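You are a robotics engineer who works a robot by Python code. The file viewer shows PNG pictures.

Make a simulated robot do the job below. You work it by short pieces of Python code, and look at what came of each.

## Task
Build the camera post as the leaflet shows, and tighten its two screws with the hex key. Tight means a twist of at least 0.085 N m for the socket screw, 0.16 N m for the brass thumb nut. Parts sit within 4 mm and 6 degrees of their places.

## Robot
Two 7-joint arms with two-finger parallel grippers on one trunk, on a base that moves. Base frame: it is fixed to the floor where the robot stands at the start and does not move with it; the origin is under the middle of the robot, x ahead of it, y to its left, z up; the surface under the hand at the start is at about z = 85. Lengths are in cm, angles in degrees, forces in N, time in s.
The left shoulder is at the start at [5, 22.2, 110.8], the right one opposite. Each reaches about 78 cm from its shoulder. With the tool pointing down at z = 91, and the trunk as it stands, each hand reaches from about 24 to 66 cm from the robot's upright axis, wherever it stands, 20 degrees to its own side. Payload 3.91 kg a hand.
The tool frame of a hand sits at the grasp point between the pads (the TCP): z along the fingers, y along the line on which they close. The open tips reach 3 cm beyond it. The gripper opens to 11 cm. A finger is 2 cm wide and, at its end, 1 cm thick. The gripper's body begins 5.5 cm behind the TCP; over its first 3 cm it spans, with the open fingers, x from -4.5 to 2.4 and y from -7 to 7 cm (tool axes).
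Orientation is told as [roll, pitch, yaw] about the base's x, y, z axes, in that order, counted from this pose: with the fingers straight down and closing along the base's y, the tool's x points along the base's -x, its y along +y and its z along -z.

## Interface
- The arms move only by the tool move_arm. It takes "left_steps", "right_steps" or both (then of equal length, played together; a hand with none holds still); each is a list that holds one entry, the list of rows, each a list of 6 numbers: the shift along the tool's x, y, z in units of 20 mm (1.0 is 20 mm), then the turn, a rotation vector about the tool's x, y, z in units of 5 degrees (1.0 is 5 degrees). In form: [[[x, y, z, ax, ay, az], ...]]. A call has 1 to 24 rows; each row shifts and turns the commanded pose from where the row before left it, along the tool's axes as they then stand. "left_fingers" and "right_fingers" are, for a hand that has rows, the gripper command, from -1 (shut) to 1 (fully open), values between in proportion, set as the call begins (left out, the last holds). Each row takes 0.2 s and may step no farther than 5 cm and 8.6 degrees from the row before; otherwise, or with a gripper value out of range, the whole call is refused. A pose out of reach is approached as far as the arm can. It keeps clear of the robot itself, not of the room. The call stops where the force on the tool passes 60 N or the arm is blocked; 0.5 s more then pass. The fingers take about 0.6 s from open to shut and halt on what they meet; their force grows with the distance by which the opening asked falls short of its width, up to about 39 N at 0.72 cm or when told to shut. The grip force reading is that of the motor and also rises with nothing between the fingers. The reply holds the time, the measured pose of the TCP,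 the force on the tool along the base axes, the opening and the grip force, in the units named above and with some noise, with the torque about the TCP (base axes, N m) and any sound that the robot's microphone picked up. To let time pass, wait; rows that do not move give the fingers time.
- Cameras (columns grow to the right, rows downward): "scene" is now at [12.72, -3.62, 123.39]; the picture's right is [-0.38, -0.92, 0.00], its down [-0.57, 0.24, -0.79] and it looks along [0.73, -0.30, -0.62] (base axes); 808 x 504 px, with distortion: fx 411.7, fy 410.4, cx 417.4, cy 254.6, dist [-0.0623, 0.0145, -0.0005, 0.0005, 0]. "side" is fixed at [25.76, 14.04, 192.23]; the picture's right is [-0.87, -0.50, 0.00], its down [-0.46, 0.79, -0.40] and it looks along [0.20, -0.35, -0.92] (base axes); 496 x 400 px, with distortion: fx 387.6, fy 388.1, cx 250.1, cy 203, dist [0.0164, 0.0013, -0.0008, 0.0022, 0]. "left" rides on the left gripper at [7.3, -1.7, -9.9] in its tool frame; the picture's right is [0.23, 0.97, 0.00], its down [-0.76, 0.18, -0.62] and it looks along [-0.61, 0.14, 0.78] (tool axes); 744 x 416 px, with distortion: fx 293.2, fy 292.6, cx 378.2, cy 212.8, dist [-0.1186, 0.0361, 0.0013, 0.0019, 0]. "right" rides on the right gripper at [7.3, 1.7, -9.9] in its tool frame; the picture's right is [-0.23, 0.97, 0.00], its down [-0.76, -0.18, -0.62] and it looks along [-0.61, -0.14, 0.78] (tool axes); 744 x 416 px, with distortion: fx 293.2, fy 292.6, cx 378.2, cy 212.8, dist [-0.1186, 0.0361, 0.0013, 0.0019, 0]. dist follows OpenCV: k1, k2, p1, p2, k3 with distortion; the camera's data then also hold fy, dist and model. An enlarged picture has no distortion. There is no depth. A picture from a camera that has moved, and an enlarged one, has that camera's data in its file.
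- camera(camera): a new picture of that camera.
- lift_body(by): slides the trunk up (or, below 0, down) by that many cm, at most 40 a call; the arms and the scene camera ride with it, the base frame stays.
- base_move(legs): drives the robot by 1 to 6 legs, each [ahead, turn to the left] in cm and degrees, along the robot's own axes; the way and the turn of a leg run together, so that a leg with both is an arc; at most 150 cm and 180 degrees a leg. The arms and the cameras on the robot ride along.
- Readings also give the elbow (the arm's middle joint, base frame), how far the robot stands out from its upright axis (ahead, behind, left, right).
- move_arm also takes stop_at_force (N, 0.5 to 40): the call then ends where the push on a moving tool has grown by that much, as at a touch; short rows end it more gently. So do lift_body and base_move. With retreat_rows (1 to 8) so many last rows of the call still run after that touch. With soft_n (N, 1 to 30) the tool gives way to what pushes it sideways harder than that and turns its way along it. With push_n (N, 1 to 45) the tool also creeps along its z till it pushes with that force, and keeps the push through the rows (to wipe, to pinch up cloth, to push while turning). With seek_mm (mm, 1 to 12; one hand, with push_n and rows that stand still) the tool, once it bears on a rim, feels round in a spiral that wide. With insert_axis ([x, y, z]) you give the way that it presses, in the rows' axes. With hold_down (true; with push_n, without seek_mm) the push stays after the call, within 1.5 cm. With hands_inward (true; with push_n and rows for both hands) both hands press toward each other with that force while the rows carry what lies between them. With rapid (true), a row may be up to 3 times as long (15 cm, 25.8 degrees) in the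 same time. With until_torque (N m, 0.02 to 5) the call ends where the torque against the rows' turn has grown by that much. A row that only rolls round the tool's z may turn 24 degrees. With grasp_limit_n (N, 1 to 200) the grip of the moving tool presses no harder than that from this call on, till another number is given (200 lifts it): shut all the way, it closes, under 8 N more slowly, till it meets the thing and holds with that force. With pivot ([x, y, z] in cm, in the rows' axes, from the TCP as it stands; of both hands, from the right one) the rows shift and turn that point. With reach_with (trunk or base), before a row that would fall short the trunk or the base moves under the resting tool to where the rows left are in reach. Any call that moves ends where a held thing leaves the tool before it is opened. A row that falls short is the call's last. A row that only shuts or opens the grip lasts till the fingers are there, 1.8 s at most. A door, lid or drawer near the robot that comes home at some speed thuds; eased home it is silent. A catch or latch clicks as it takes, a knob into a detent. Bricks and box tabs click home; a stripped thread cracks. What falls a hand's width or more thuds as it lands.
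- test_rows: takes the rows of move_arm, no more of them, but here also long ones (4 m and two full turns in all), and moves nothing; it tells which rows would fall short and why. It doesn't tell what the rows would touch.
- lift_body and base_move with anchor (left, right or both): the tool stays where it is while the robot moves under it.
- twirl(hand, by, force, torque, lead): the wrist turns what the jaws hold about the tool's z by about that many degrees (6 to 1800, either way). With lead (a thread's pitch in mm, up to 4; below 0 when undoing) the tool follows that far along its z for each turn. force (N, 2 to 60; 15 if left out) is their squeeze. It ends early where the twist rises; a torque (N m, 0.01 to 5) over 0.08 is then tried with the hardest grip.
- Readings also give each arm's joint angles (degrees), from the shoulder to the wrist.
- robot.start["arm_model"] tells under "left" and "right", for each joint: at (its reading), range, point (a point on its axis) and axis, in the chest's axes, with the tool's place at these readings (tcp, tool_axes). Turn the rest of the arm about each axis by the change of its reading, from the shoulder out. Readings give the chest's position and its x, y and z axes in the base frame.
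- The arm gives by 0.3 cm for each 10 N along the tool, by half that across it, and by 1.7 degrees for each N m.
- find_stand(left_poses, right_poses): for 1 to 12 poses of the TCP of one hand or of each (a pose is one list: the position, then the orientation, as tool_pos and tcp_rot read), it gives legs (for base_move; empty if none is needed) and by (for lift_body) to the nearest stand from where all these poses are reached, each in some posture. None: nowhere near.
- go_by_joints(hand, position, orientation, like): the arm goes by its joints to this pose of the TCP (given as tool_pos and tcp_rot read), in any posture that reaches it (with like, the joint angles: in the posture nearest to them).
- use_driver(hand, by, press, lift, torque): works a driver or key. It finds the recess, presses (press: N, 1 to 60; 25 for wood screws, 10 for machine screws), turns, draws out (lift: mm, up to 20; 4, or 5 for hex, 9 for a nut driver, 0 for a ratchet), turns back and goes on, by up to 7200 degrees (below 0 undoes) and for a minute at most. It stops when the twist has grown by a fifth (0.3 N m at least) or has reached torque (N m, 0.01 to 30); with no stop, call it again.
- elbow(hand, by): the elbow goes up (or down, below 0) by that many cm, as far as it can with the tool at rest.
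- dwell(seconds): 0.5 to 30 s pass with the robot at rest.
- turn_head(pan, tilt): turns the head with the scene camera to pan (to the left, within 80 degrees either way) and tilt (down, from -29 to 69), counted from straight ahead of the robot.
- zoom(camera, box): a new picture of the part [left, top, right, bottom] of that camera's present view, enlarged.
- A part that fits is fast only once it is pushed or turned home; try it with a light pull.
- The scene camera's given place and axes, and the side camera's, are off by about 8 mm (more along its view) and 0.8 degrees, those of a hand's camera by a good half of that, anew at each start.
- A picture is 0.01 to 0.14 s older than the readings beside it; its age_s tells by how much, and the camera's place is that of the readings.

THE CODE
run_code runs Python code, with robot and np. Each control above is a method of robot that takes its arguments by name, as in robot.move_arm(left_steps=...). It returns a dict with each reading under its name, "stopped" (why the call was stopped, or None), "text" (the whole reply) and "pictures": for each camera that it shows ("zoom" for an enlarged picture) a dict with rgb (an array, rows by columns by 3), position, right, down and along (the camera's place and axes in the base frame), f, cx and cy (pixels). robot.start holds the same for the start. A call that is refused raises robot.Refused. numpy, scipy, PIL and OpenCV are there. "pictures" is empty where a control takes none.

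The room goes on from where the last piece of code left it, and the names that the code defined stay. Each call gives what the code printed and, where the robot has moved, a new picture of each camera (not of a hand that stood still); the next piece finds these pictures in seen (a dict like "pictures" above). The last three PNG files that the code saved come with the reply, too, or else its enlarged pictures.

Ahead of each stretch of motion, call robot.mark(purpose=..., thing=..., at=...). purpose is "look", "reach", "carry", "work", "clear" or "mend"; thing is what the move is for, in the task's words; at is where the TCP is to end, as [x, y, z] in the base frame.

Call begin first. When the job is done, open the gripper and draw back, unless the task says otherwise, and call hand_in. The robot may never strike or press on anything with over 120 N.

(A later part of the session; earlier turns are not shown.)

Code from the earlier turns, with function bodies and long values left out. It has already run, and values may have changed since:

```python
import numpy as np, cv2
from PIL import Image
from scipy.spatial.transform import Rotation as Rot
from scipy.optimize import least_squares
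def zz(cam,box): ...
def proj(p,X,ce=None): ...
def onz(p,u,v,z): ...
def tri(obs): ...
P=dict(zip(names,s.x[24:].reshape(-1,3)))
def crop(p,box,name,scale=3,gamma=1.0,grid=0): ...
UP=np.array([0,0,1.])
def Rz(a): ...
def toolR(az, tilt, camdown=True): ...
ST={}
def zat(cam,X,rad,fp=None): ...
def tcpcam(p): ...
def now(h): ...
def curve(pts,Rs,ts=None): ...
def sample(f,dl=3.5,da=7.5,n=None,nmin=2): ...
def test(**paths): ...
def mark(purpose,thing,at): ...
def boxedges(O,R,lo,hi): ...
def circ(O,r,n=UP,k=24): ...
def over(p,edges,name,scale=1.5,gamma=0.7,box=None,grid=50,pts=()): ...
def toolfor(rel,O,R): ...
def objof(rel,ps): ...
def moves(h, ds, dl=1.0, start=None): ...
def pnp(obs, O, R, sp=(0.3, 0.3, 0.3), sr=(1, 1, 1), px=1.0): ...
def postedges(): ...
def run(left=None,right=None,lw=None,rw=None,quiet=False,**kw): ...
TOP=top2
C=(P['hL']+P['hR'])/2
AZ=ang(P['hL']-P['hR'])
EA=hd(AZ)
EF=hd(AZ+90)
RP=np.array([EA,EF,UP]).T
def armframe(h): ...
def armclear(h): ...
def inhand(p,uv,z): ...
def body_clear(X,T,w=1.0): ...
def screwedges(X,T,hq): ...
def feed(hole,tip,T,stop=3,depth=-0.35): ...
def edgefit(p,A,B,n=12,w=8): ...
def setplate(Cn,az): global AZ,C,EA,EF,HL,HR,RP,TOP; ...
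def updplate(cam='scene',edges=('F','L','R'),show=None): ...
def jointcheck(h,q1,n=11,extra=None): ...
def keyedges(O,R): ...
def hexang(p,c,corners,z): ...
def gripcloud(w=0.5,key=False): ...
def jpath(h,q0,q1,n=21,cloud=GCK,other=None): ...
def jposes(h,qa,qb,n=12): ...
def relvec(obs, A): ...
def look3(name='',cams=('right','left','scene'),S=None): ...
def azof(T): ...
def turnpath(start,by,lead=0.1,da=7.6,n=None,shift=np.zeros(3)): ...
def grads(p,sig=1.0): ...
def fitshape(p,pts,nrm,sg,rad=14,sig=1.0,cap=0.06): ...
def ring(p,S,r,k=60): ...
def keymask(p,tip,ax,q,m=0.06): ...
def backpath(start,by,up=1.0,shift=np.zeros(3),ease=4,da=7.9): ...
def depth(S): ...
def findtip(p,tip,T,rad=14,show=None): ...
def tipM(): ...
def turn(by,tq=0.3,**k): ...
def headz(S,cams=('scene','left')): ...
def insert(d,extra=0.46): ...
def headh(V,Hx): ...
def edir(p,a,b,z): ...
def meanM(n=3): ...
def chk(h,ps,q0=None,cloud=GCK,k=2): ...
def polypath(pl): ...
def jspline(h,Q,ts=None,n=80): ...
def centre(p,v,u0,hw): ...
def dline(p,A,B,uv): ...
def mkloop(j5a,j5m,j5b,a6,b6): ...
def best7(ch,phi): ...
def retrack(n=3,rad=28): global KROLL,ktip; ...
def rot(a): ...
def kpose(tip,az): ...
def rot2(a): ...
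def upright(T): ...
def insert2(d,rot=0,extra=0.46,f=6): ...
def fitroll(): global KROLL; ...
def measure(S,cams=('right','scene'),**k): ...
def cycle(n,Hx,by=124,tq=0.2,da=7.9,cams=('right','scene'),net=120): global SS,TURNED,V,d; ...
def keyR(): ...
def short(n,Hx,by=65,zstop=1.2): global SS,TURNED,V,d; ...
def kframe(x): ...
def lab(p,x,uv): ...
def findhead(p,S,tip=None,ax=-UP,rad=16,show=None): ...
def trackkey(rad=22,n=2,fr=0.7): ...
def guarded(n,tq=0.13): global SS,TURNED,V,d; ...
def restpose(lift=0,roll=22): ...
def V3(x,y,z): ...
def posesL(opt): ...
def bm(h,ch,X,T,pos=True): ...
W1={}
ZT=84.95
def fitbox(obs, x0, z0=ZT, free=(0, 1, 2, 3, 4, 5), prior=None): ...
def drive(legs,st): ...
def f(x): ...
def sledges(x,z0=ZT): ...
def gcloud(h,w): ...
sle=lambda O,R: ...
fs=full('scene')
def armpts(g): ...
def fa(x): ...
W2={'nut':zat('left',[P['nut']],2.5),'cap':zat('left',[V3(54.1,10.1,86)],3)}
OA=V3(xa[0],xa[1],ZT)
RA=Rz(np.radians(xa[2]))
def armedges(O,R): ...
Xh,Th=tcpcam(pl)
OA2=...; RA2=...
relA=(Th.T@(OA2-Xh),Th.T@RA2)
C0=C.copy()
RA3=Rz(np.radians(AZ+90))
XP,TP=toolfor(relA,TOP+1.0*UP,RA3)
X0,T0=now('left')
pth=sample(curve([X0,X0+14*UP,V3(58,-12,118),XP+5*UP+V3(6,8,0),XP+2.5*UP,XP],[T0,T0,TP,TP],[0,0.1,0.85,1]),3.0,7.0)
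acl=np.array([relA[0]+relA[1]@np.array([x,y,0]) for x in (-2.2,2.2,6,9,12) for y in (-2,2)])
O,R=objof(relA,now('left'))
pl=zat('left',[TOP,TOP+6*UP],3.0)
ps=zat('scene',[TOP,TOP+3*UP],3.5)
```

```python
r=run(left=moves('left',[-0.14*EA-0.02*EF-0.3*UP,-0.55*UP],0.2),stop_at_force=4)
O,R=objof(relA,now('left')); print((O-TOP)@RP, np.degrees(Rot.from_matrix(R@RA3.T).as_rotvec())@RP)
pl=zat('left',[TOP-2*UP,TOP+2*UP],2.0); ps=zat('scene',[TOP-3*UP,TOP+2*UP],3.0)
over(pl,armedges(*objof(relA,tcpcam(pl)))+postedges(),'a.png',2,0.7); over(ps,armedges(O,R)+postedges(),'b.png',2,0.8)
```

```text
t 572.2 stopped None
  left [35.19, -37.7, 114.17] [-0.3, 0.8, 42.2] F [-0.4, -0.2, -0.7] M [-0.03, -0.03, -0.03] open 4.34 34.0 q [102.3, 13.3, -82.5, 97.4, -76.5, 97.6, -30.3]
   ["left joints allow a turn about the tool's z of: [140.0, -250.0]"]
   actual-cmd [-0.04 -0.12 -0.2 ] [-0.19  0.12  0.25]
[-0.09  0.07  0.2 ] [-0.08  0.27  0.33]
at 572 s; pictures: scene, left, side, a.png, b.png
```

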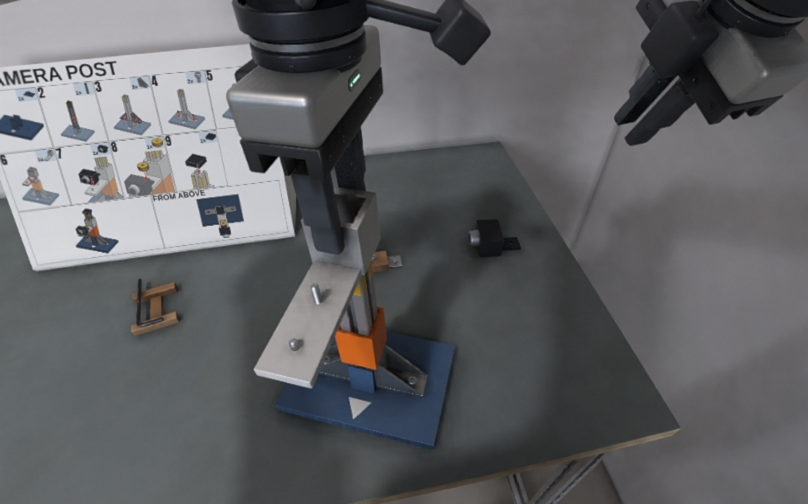

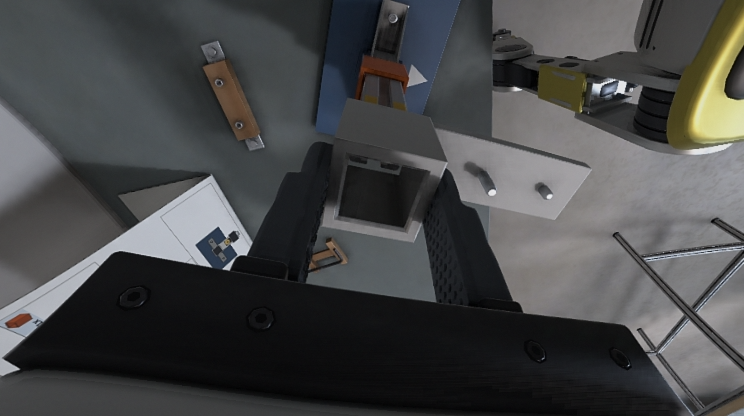

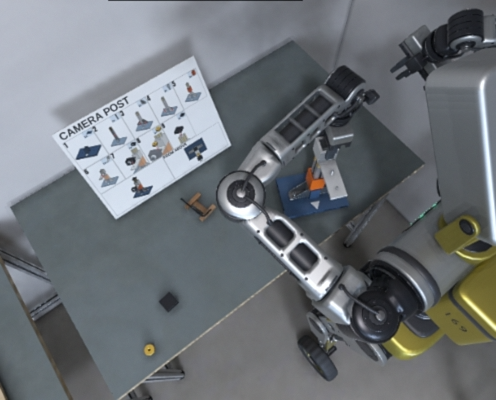

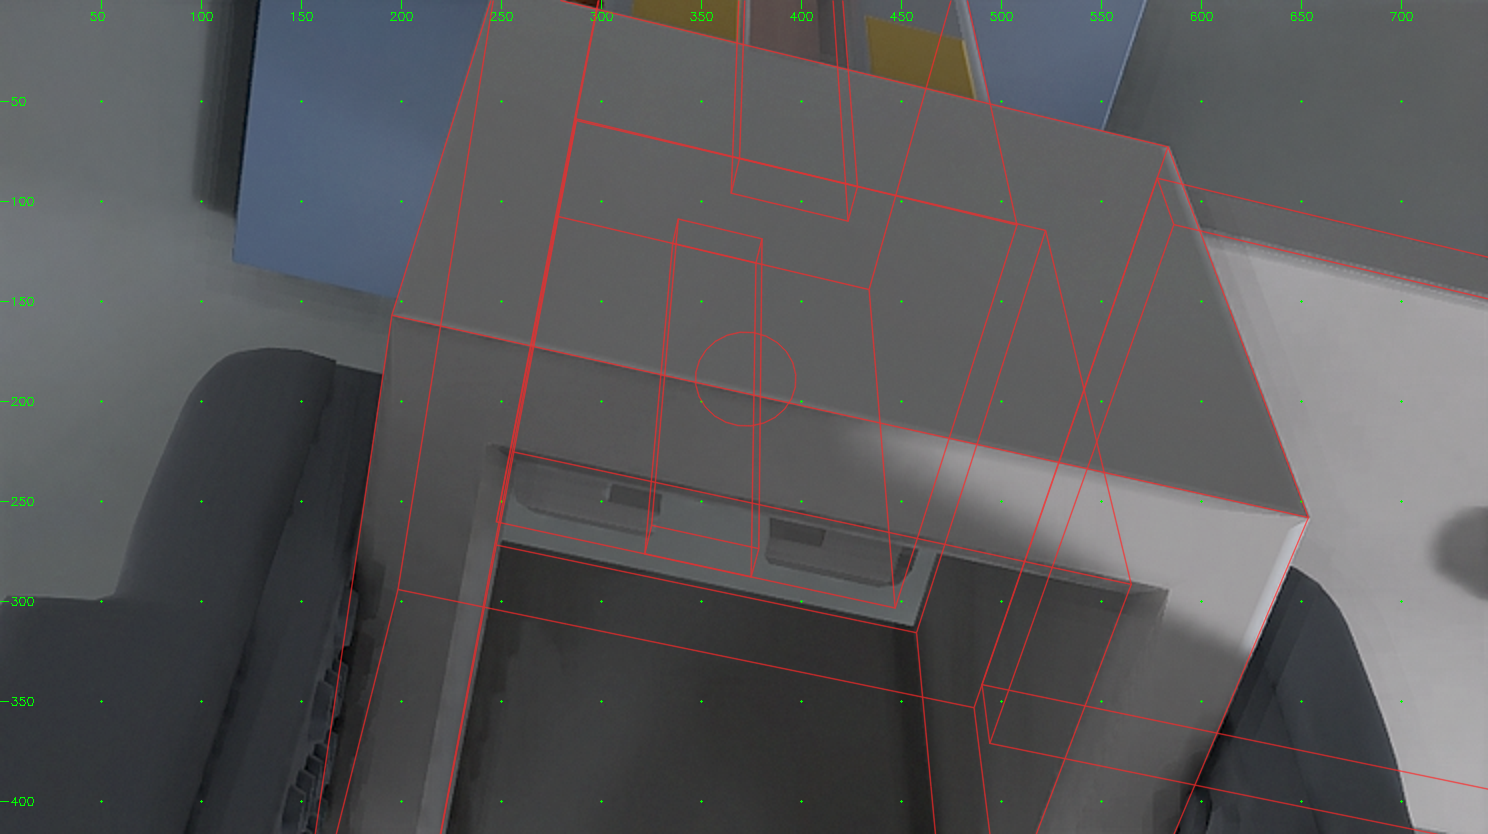

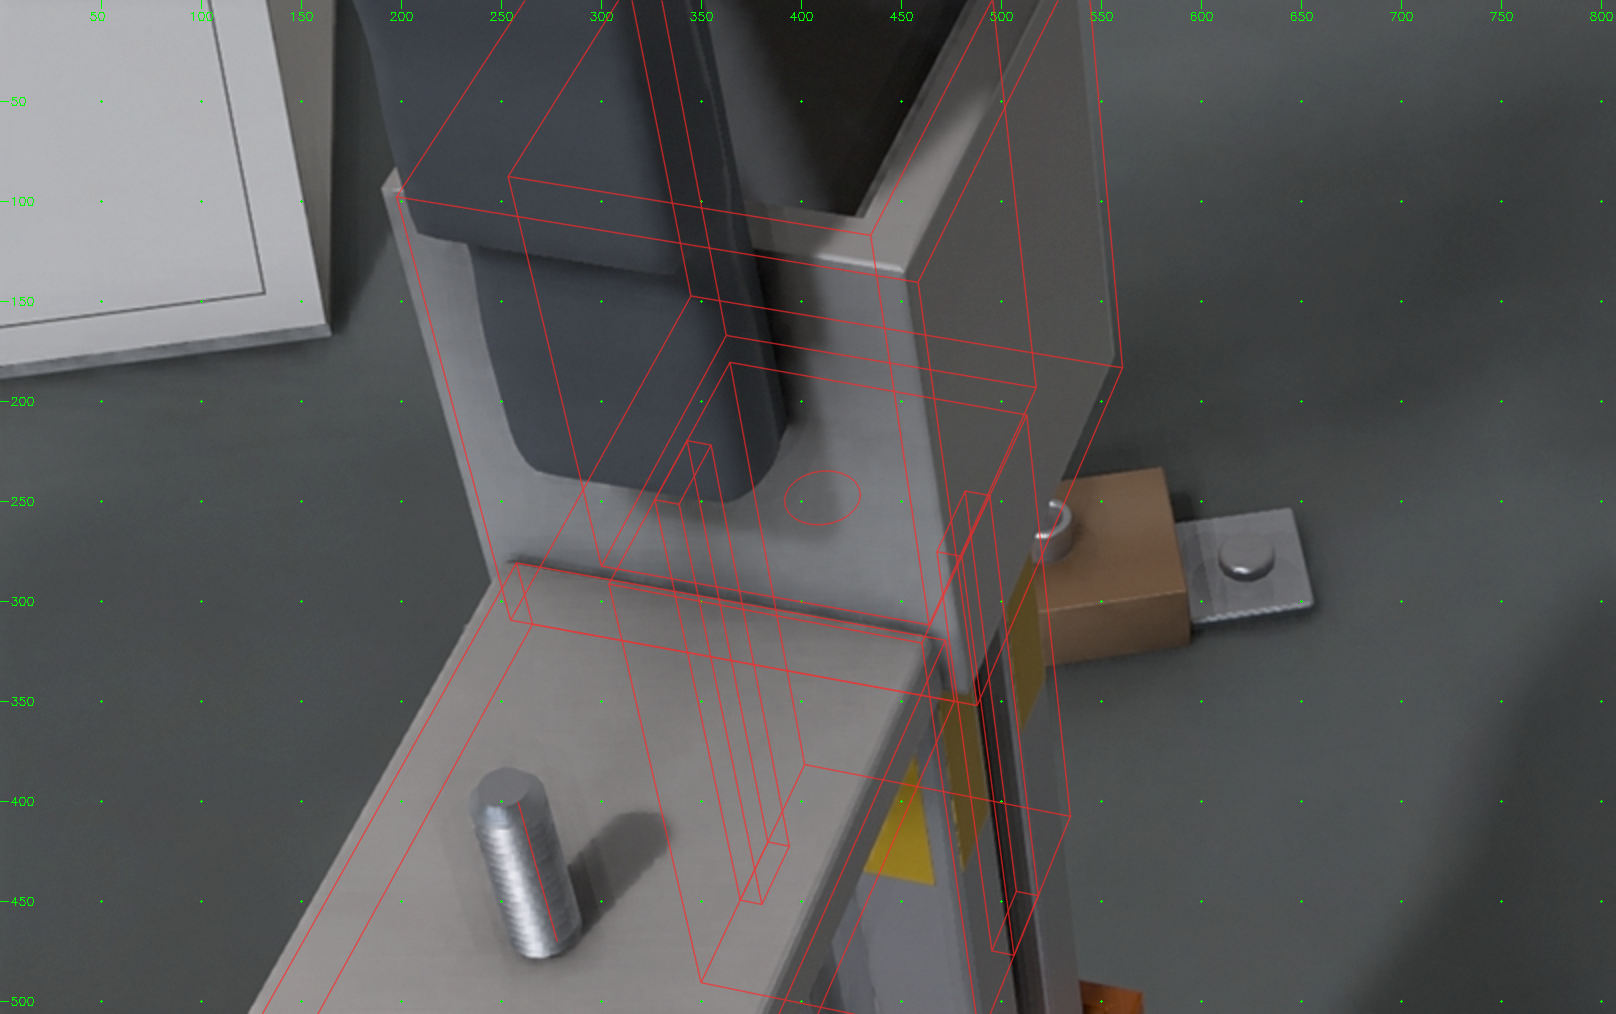

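```python
pa=moves('left',[-0.03*EA-0.2*UP,-0.8*UP],0.2)
pa+=moves('left',[-8.0*UP],0.8,start=pa[-1])[1:]
pa+=moves('left',[-1.3*UP],0.2,start=pa[-1])[1:]
print(len(pa))
r=run(left=pa,stop_at_force=8)
O,R=objof(relA,now('left')); print((O-C)@RP, np.degrees(Rot.from_matrix(R@RA3.T).as_rotvec())@RP)
ps=zat('scene',[C+12*UP+3*EF],6.0)
```

```text
24
t 578.8 stopped stopped in row 23 (left hand): the force on the tool changed by as much as was asked; the commanded pose now lies on the row's line, as far along as the tool got
  left [35.08, -37.82, 104.25] [-0.4, 0.4, 42.1] F [0.1, 0.5, 0.3] M [0.04, -0.06, -0.03] open 4.34 33.6 q [92.9, 13.9, -90.6, 101.6, -87.3, 89.1, -28.6]
   ["left joints allow a turn about the tool's z of: [140.0, -200.0]", "stopped in row 23 (left hand): the force on the tool changed by as much as was asked; the commanded pose now lies on the row's line, as far along as the tool got"]
[-0.08  0.03 11.63] [-0.07 -0.13  0.31]
at 579 s; pictures: scene, left, side, 1991_zoom.png
```

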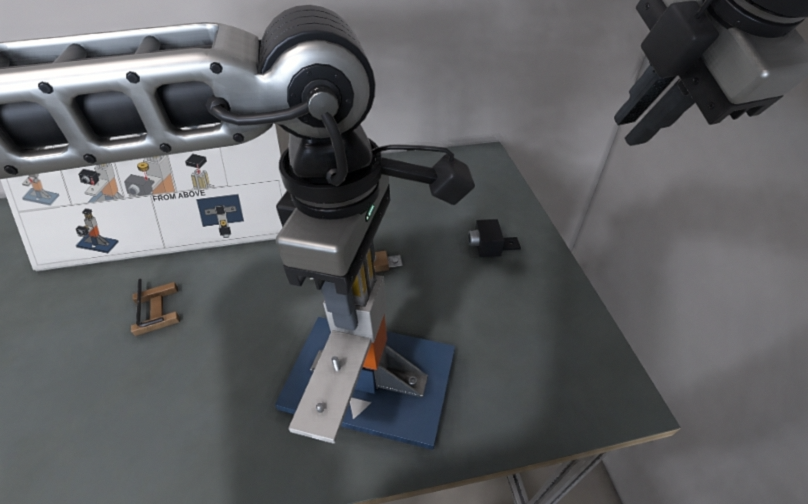

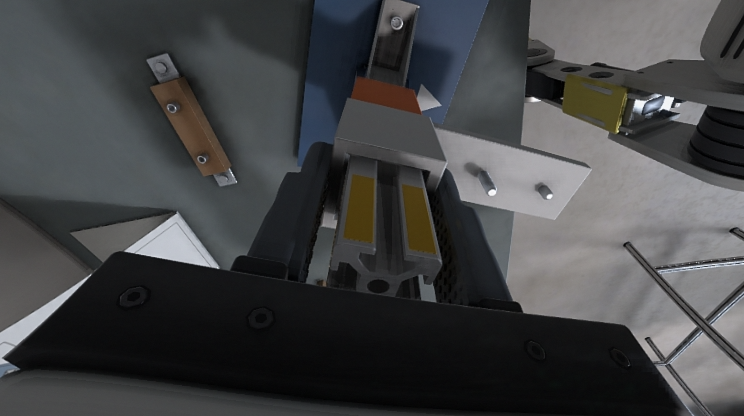

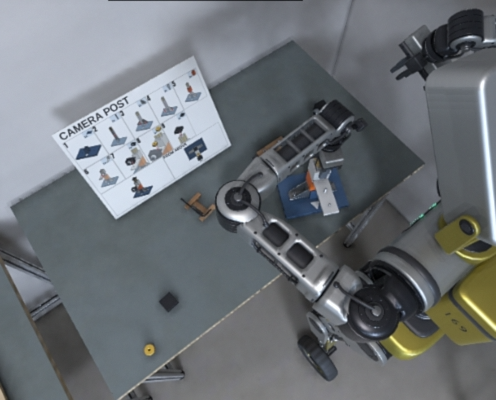

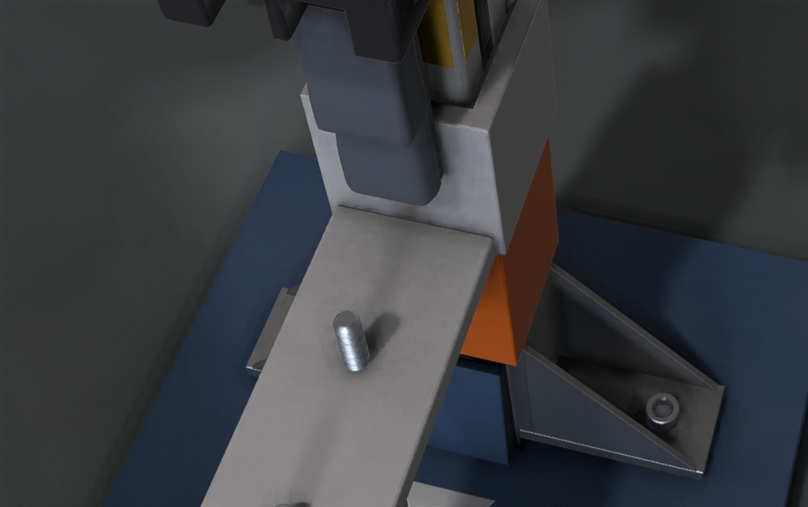

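```python
cp=V3(44.5,-66,86.5)
c1=zat('scene',[cp],4.5); c2=zat('side',[cp],4.5); c3=zat('right',[cp],4.5)
for n,p_ in zip('abc',(c1,c2,c3)): crop(p_,(0,0,p_['rgb'].shape[1],p_['rgb'].shape[0]),n+'.png',2,0.5,50)
```

```text
at 579 s; pictures: a.png, b.png, c.png
```

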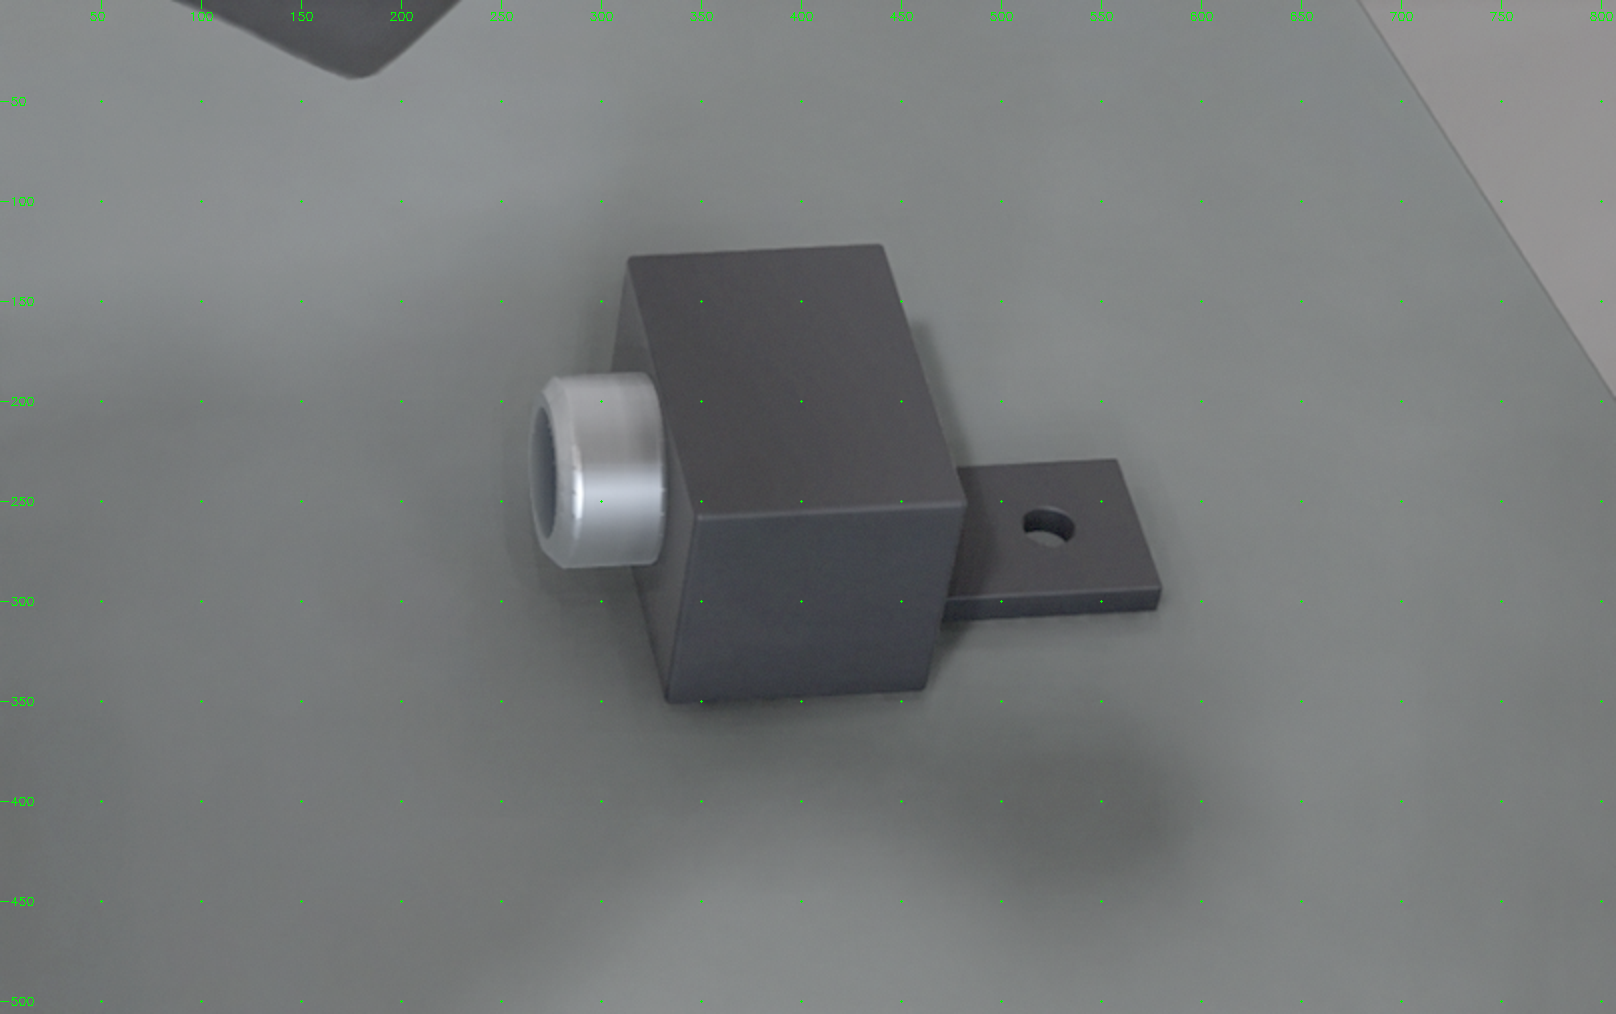

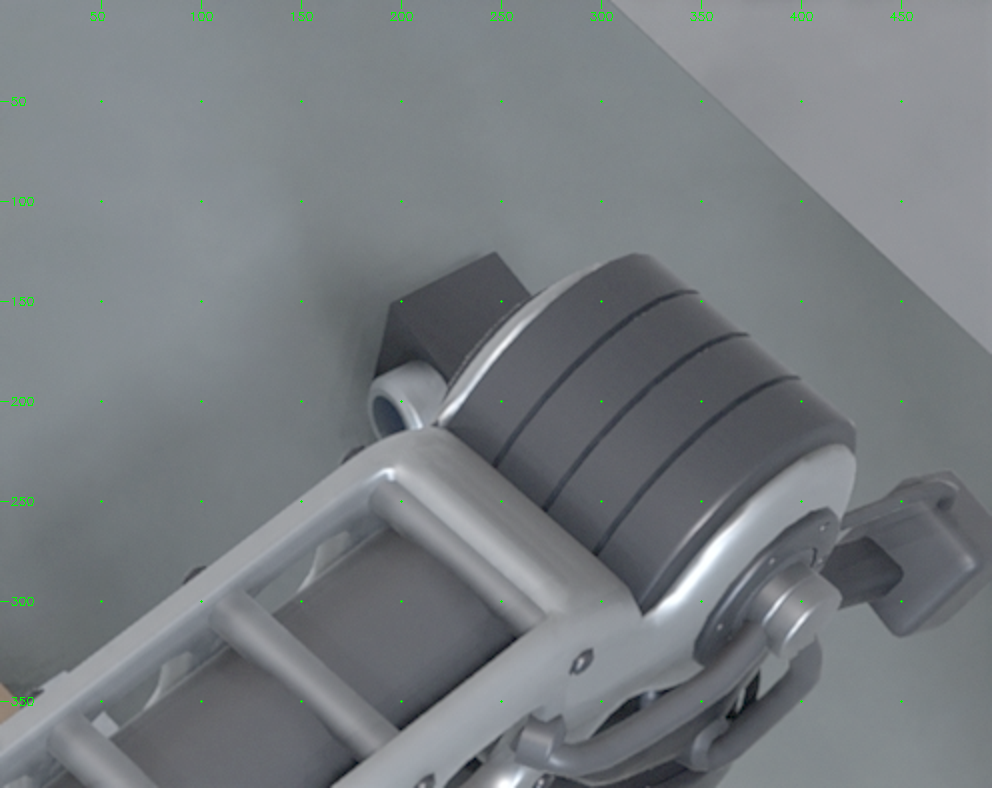

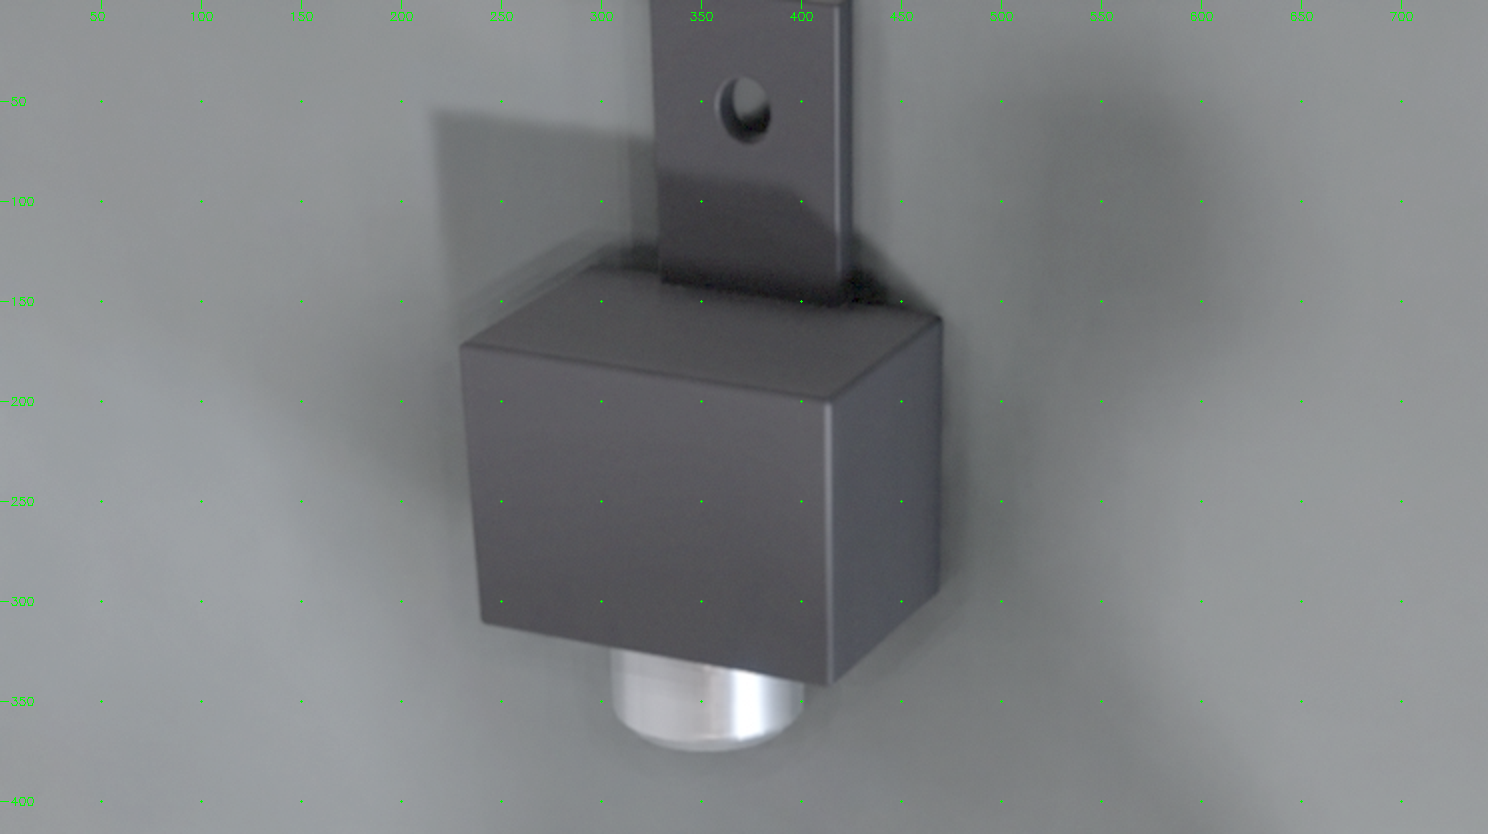

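```python
def campts(g):
    d,w,hh,L,wt,tt,dh=g
    return dict(FR=[d,-w,hh],BR=[-d,-w,hh],BL=[-d,w,hh],FL=[d,w,hh],bFL=[d,w,0],bBL=[-d,w,0],bBR=[-d,-w,0],tR=[-L,-wt,tt],tL=[-L,wt,tt],btL=[-L,wt,0],hole=[-dh,0,tt])
o1=dict(FR=(313.5,128),BR=(441,121.5),BL=(482,251),FL=(347.5,258),bFL=(333,351),bBL=(462,344),tR=(558,229),tL=(580,294),btL=(578,304),hole=(524,262))
o3=dict(BR=(229,172),BL=(414,200),FL=(415,342),FR=(240,310),bBL=(471,158),bFL=(470,294),bBR=(297,132),hole=(371,54))
def fc(x):
    M=campts(x[3:10]); R=Rz(np.radians(x[2])); O=V3(x[0],x[1],ZT)
    return np.r_[np.concatenate([proj(c1,O+R@M[k])-np.array(u) for k,u in o1.items()]),np.concatenate([(proj(c3,O+x[10:13]+R@M[k])-np.array(u)) for k,u in o3.items()]),x[10:13]/0.2]
s=least_squares(fc,[44.8,-65.6,59,1.8,2.6,3.4,5.7,1.3,.4,4,0,0,0]); print(s.x,np.round(s.fun,1)); xc=s.x
n2=zat('side',[P['nut']],2.5)
crop(W2['nut'],(250,50,600,300),'a.png',3,0.8,25); crop(n2,(170,120,330,280),'b.png',5,0.8,25); crop(W1['nut_s'],(0,0,W1['nut_s']['rgb'].shape[1],W1['nut_s']['rgb'].shape[0]),'c.png',1.5,0.8,50)
```

```text
[ 45.03 -65.91  59.85   1.76   2.56   3.51   5.27   1.28   0.44   4.01   0.08   0.14   0.02] [ 0.3 -0.3 -0.5  0.2 -0.2 -0.1  0.7 -0.5 -0.   0.2 -0.5  0.5 -0.2 -0.3  0.6 -0.9 -0.4  0.5  0.1  0.7  0.6 -0.4 -0.2  0.1  0.   0.4  0.9  0.3  0.3 -0.7 -0.6
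  0.3 -1.9 -0.1  0.8  0.   0.4  0.7  0.1]
at 579 s; pictures: a.png, b.png, c.png
```

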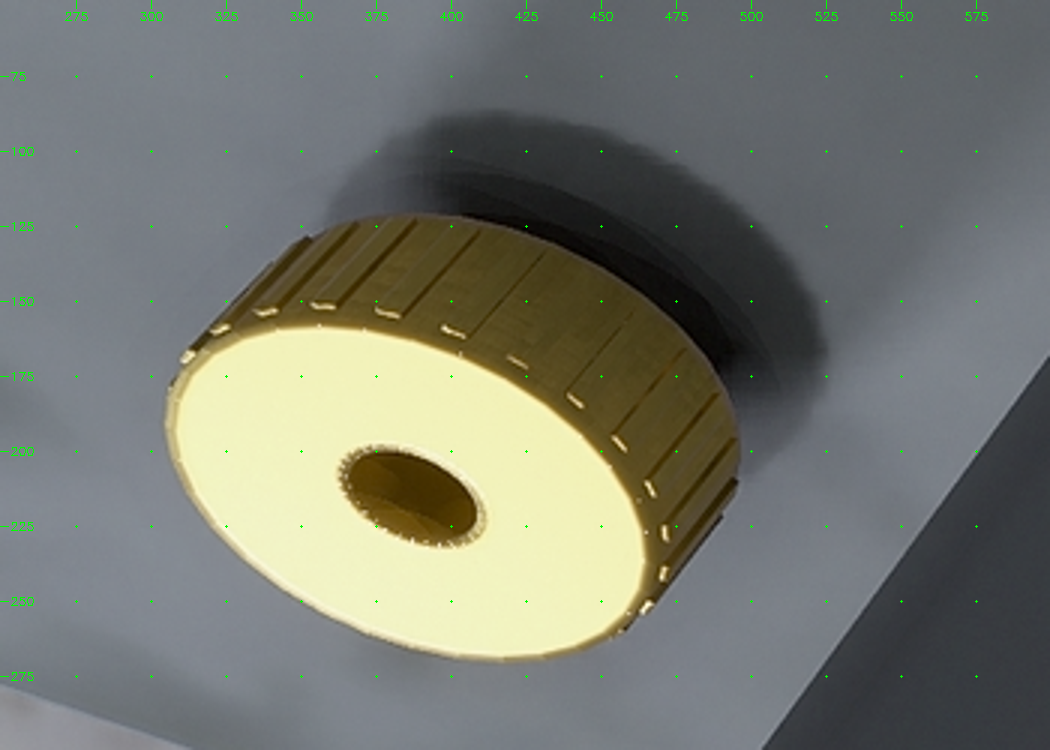

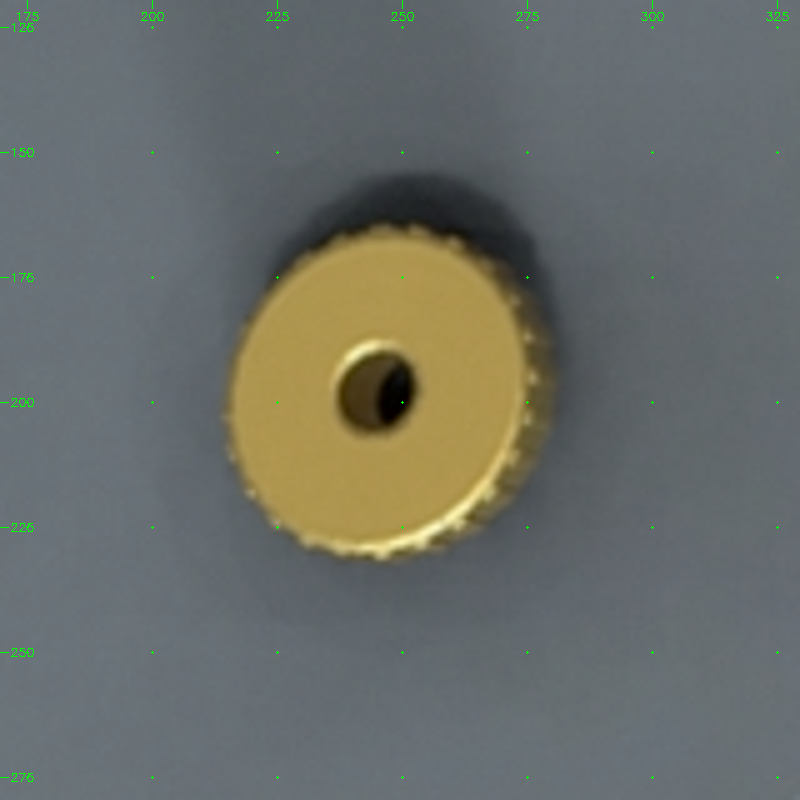

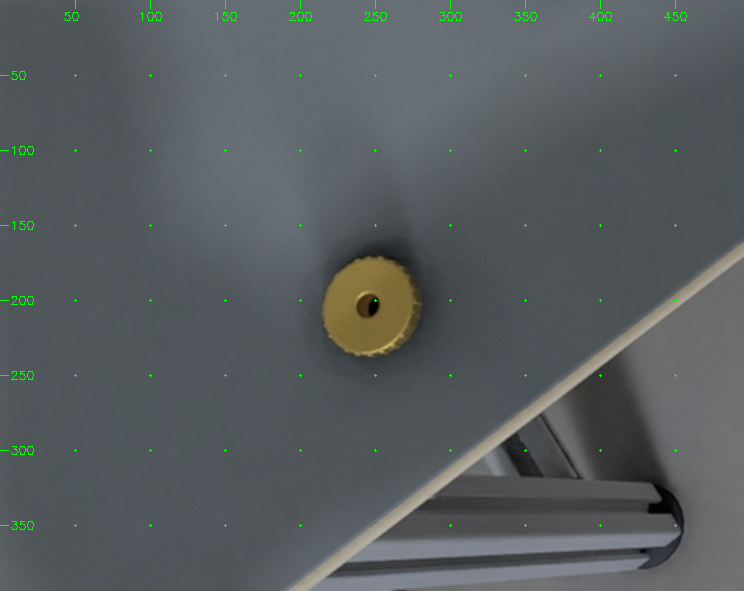

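```python
N0=tri([(W2['nut'],387,215),(n2,245,197)]); print(N0)
for uv in [(305,190),(466,235),(352,157),(418,270)]: print(np.linalg.norm(onz(W2['nut'],*uv,N0[2])-N0))
over(W2['nut'],circ(N0,1.3)+circ(N0-.85*UP,1.33)+circ(N0,.4)+circ(V3(N0[0],N0[1],ZT),.7),'a.png',3,0.8,(250,50,600,300),25)
print({k:v['rgb'].shape for k,v in W1.items()})
z1=zz('scene',[60,130,230,236])
Image.fromarray(np.asarray(z1['rgb'])).resize((1616,1008),Image.BICUBIC).save('b.png')
```

```text
[51.54 22.54 86.32]
1.2330833695123822
1.3066155935940218
1.2530184704460035
1.3017508547099277
{'sl': (507, 808, 3), 'arm': (507, 808, 3), 'cap': (507, 808, 3), 'cam': (507, 808, 3), 'sl_s': (394, 496, 3), 'nut_s': (394, 496, 3), 'cam_s': (394, 496, 3), 'cap_s': (394, 496, 3), 'arm_s': (394, 496, 3), 'cam_r': (417, 744, 3)}
at 579 s; pictures: a.png, b.png
```

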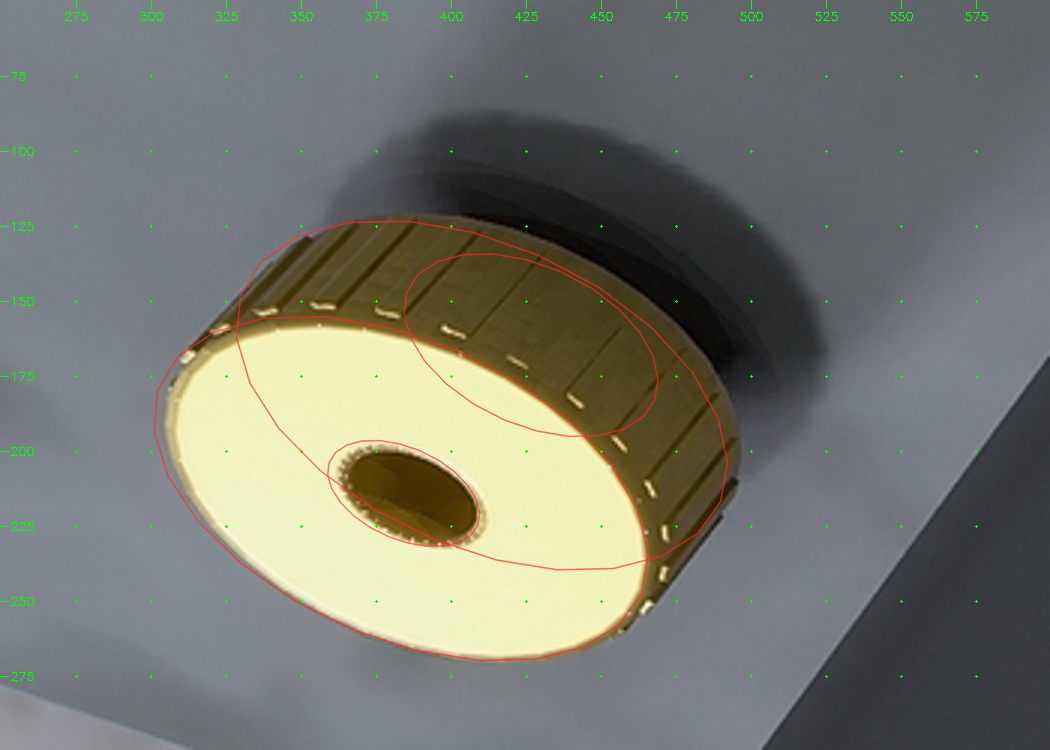

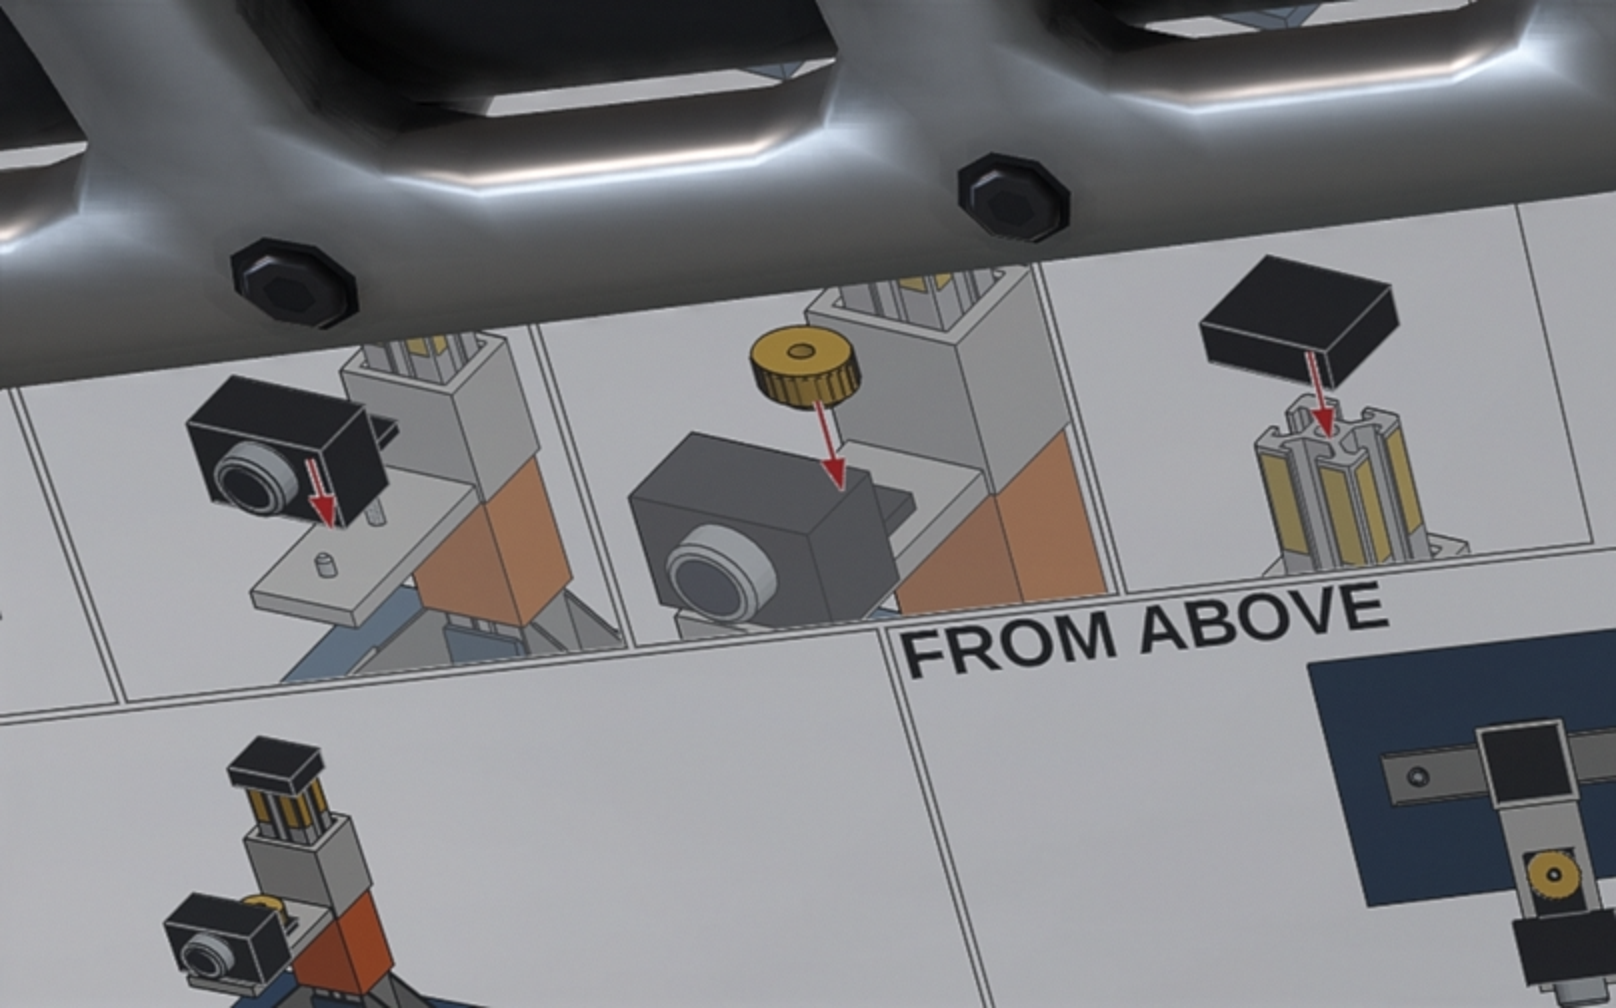

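```python
X0,T0=now('left')
TN=toolR(AZ-90+28,0); XN=V3(N0[0],N0[1],ZT+0.35+3); preN=XN+4*UP
pthL=sample(curve([X0,X0+6*UP+2*EA,X0+12*UP+9*EA,V3(52,5,112),preN+9*UP,preN],[T0,T0,TN,TN],[0,0.15,0.9,1]),3.5,7.5)
print(len(pthL)); o,qN=chk('left',pthL,cloud=gcloud('left',6.5),k=2); print(o[:6,0]); print(test(left=pthL))
OC=V3(xc[0],xc[1],ZT); RC=Rz(np.radians(xc[2])); TC=toolR(xc[2]+180,0); XC=OC+4.2*UP; preC=XC+5*UP
Xr,Tr=now('right'); print(Xr,Tr)
pthR=sample(curve([Xr,V3(41,-66,112),preC+7*UP,preC],[Tr,TC,TC],[0,0.85,1]),3.0,7.0)
print(len(pthR)); o,qC=chk('right',pthR,cloud=gcloud('right',7),k=2); print(test(right=pthR))
TCp=toolR(AZ-90,0); XCp=C+9.98*EF+(11.6+0.8+4.2+2.5)*UP
pth2=sample(curve([XC,XC+14*UP,V3(28,-58,114),XCp+7*UP+V3(-9,-8,0),XCp+4*UP,XCp],[TC,TC,TCp,TCp],[0,0.1,0.85,1]),3.0,7.0)
ccl=np.array([[x,y,4.2] for x in(-3.3,0,2,5.3) for y in(-2,2)])
print(len(pth2)); o,q2=chk('right',pth2,q0=qC,cloud=np.r_[gcloud('right',5.1),ccl],k=2)
print(ST['stands out'],ST['chest position'],fs['position'])
```

```text
24
   0 [ 93  14 -91 101 -88  89 -29] err 0.0 tcp [ 35. -38. 104.] E [ 43. -10. 123.] post 2.1 fore 15.5 zmin 101.1
   2 [ 97  19 -88 103 -83  92 -32] err 0.0 tcp [ 37. -36. 108.] E [ 43.  -7. 126.] post 2.5 fore 19.5 zmin 105.1
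   4 [101  27 -89 107 -79  92 -22] err 0.0 tcp [ 39. -32. 110.] E [ 43.  -3. 127.] post 5.7 fore 22.2 zmin 107.1
   6 [105  38 -91 112 -76  93 -14] err 0.0 tcp [ 41. -26. 111.] E [ 42.   3. 128.] post 10.6 fore 25.4 zmin 108.2
   8 [108  51 -95 116 -76  93 -10] err 0.0 tcp [ 43. -19. 111.] E [ 39.   9. 128.] post 15.6 fore 29.2 zmin 108.3
   10 [110  63 -98 117 -77  94 -10] err 0.0 tcp [ 45. -13. 111.] E [ 36.  15. 127.] post 20.7 fore 33.6 zmin 107.7
   12 [ 112   74 -102  116  -80   95  -11] err 0.0 tcp [ 47.  -6. 110.] E [ 33.  19. 125.] post 26.8 fore 38.3 zmin 106.6
   14 [ 113   84 -105  113  -85   96  -13] err 0.0 tcp [ 48.   1. 108.] E [ 29.  22. 124.] post 33.6 fore 43.2 zmin 104.9
   16 [ 112   91 -106  107  -89   95  -15] err 0.0 tcp [ 50.   7. 106.] E [ 26.  23. 122.] post 39.6 fore 48.3 zmin 102.8
   18 [ 110   95 -108   99  -91   92  -16] err 0.0 tcp [ 51.  13. 103.] E [ 24.  24. 121.] post 45.5 fore 53.3 zmin 99.9
   20 [ 107   97 -112   90  -92   85  -12] err 0.0 tcp [51. 19. 99.] E [ 23.  24. 121.] post 51.1 fore 57.7 zmin 96.0
   22 [ 103   95 -119   81  -89   74  -12] err 0.0 tcp [52. 22. 94.] E [ 24.  24. 121.] post 54.8 fore 59.6 zmin 90.8
   23 [ 102   94 -121   80  -87   70  -13] err 0.0 tcp [52. 23. 92.] E [ 24.  24. 121.] post 55.0 fore 59.6 zmin 89.3
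[2.05 2.86 2.46 3.31 5.67 7.92]
every row is in reach
[ 27.55 -63.57 117.08] [[-0.29 -0.87  0.39]
 [-0.96  0.25 -0.15]
 [ 0.04 -0.42 -0.91]]
13
   0 [ 98  72 -72 125 -93  95 138] err 0.0 tcp [ 28. -64. 117.] E [ -3. -75. 124.] post 24.6 fore 36.8 zmin 112.4
   2 [ 98  65 -76 117 -95  94 137] err 0.0 tcp [ 31. -64. 115.] E [  1. -75. 124.] post 23.1 fore 34.8 zmin 110.9
   4 [ 95  57 -81 105 -97  91 136] err 0.0 tcp [ 36. -65. 112.] E [  5. -74. 124.] post 21.5 fore 32.5 zmin 108.1
   6 [ 92  49 -83  92 -97  89 135] err 0.0 tcp [ 40. -65. 108.] E [  9. -73. 123.] post 21.0 fore 30.6 zmin 104.4
   8 [ 88  41 -86  79 -97  87 132] err 0.0 tcp [ 43. -66. 104.] E [ 13. -71. 121.] post 21.3 fore 29.4 zmin 100.0
   10 [ 83  33 -87  64 -95  86 129] err 0.0 tcp [ 45. -66.  98.] E [ 16. -68. 119.] post 22.0 fore 28.3 zmin 95.2
   12 [ 80  31 -88  59 -96  82 127] err 0.0 tcp [ 45. -66.  94.] E [ 16. -67. 117.] post 22.2 fore 27.2 zmin 91.2
every row is in reach
21
   0 [ 75  28 -89  54 -97  77 125] err 0.0 tcp [ 45. -66.  89.] E [ 17. -66. 115.] post 22.2 fore 26.2 zmin 85.0
   2 [ 79  32 -88  61 -96  82 128] err 0.0 tcp [ 44. -66.  93.] E [ 16. -68. 117.] post 21.7 fore 26.9 zmin 89.2
   4 [ 83  38 -87  75 -95  87 131] err 0.0 tcp [ 42. -64.  99.] E [ 14. -70. 119.] post 19.9 fore 27.0 zmin 94.3
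   6 [ 87  43 -86  88 -92  92 131] err 0.0 tcp [ 39. -62. 103.] E [ 12. -71. 121.] post 16.8 fore 26.1 zmin 98.6
   8 [ 92  46 -87 101 -88  94 132] err 0.0 tcp [ 35. -58. 106.] E [ 10. -72. 123.] post 14.1 fore 25.1 zmin 101.8
   10 [ 97  47 -88 111 -83  95 135] err 0.0 tcp [ 32. -54. 108.] E [ 10. -72. 125.] post 10.8 fore 24.3 zmin 104.2
   12 [102  44 -89 120 -78  94 138] err 0.0 tcp [ 29. -49. 110.] E [ 11. -71. 127.] post 7.1 fore 23.9 zmin 105.7
   14 [105  37 -89 125 -75  92 140] err 0.0 tcp [ 27. -44. 111.] E [ 14. -69. 128.] post 4.6 fore 23.4 zmin 106.4
   16 [105  26 -88 125 -75  89 140] err 0.0 tcp [ 26. -38. 110.] E [ 18. -65. 129.] post 3.2 fore 22.6 zmin 106.0
   18 [102  15 -89 120 -78  88 133] err 0.0 tcp [ 27. -33. 109.] E [ 22. -61. 128.] post 2.4 fore 21.0 zmin 104.3
   20 [ 99  10 -92 115 -82  85 132] err 0.0 tcp [ 28. -30. 106.] E [ 23. -59. 127.] post 3.2 fore 18.2 zmin 101.3
[43.6, 29.3, 32.2, 56.4] [0.62, -22.63, 121.94] [ 11.57 -29.16 132.74]
at 579 s; pictures: scene, side
```

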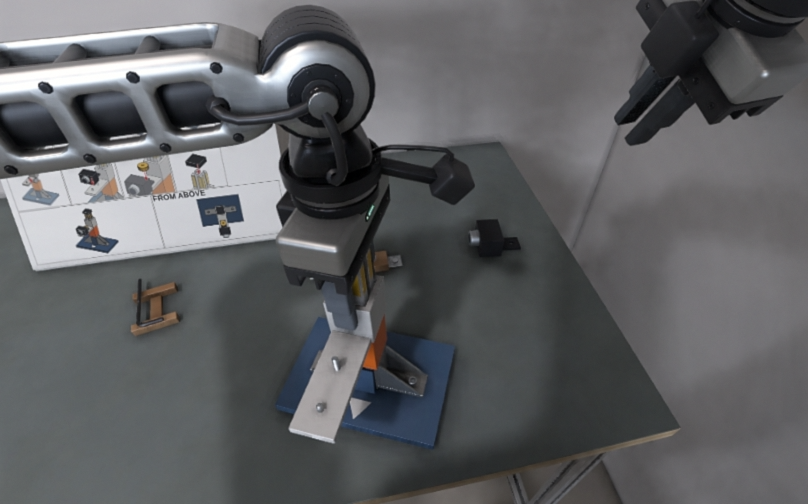

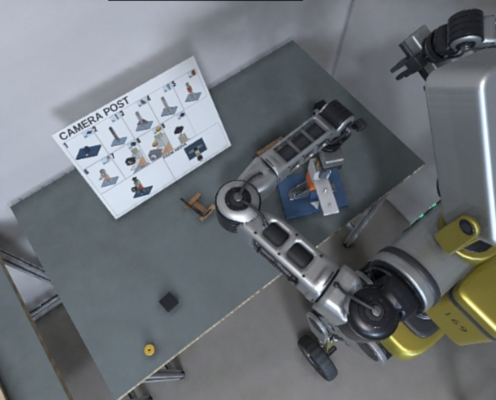

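```python
mark('clear','grey arm',pthL[5][0])
r=run(left=[[0.]*6]*2,lw=6.2,quiet=True)
r=run(left=pthL[:6],quiet=True)
mark('reach','brass thumb nut',preN)
r=run(left=pthL[5:],lw=4.6)
W2['nut2']=zat('left',[N0],2.0)
over(W2['nut2'],circ(N0,1.3)+circ(N0-.9*UP,1.33)+circ(N0,.38),'a.png',2,0.8)
ps=zat('scene',[C+12*UP+6*EF],5.5); OA3=C+11.6*UP; over(ps,armedges(OA3,RA3),'b.png',2,0.8)
```

```text
t 585.0 stopped None
  left [51.65, 22.47, 91.99] [0.4, -0.2, 159.6] F [0.3, 0.8, -0.9] M [-0.03, 0.02, 0.01] open 4.61 0.1 q [76.1, 92.8, -97.9, 78.9, -84.5, 69.0, -13.9]
   ["left joints allow a turn about the tool's z of: [150.0, -180.0]"]
   actual-cmd [ 0.   -0.12 -0.34] [ 0.03  0.49 -0.32]
at 585 s; pictures: scene, left, side, a.png, b.png
```

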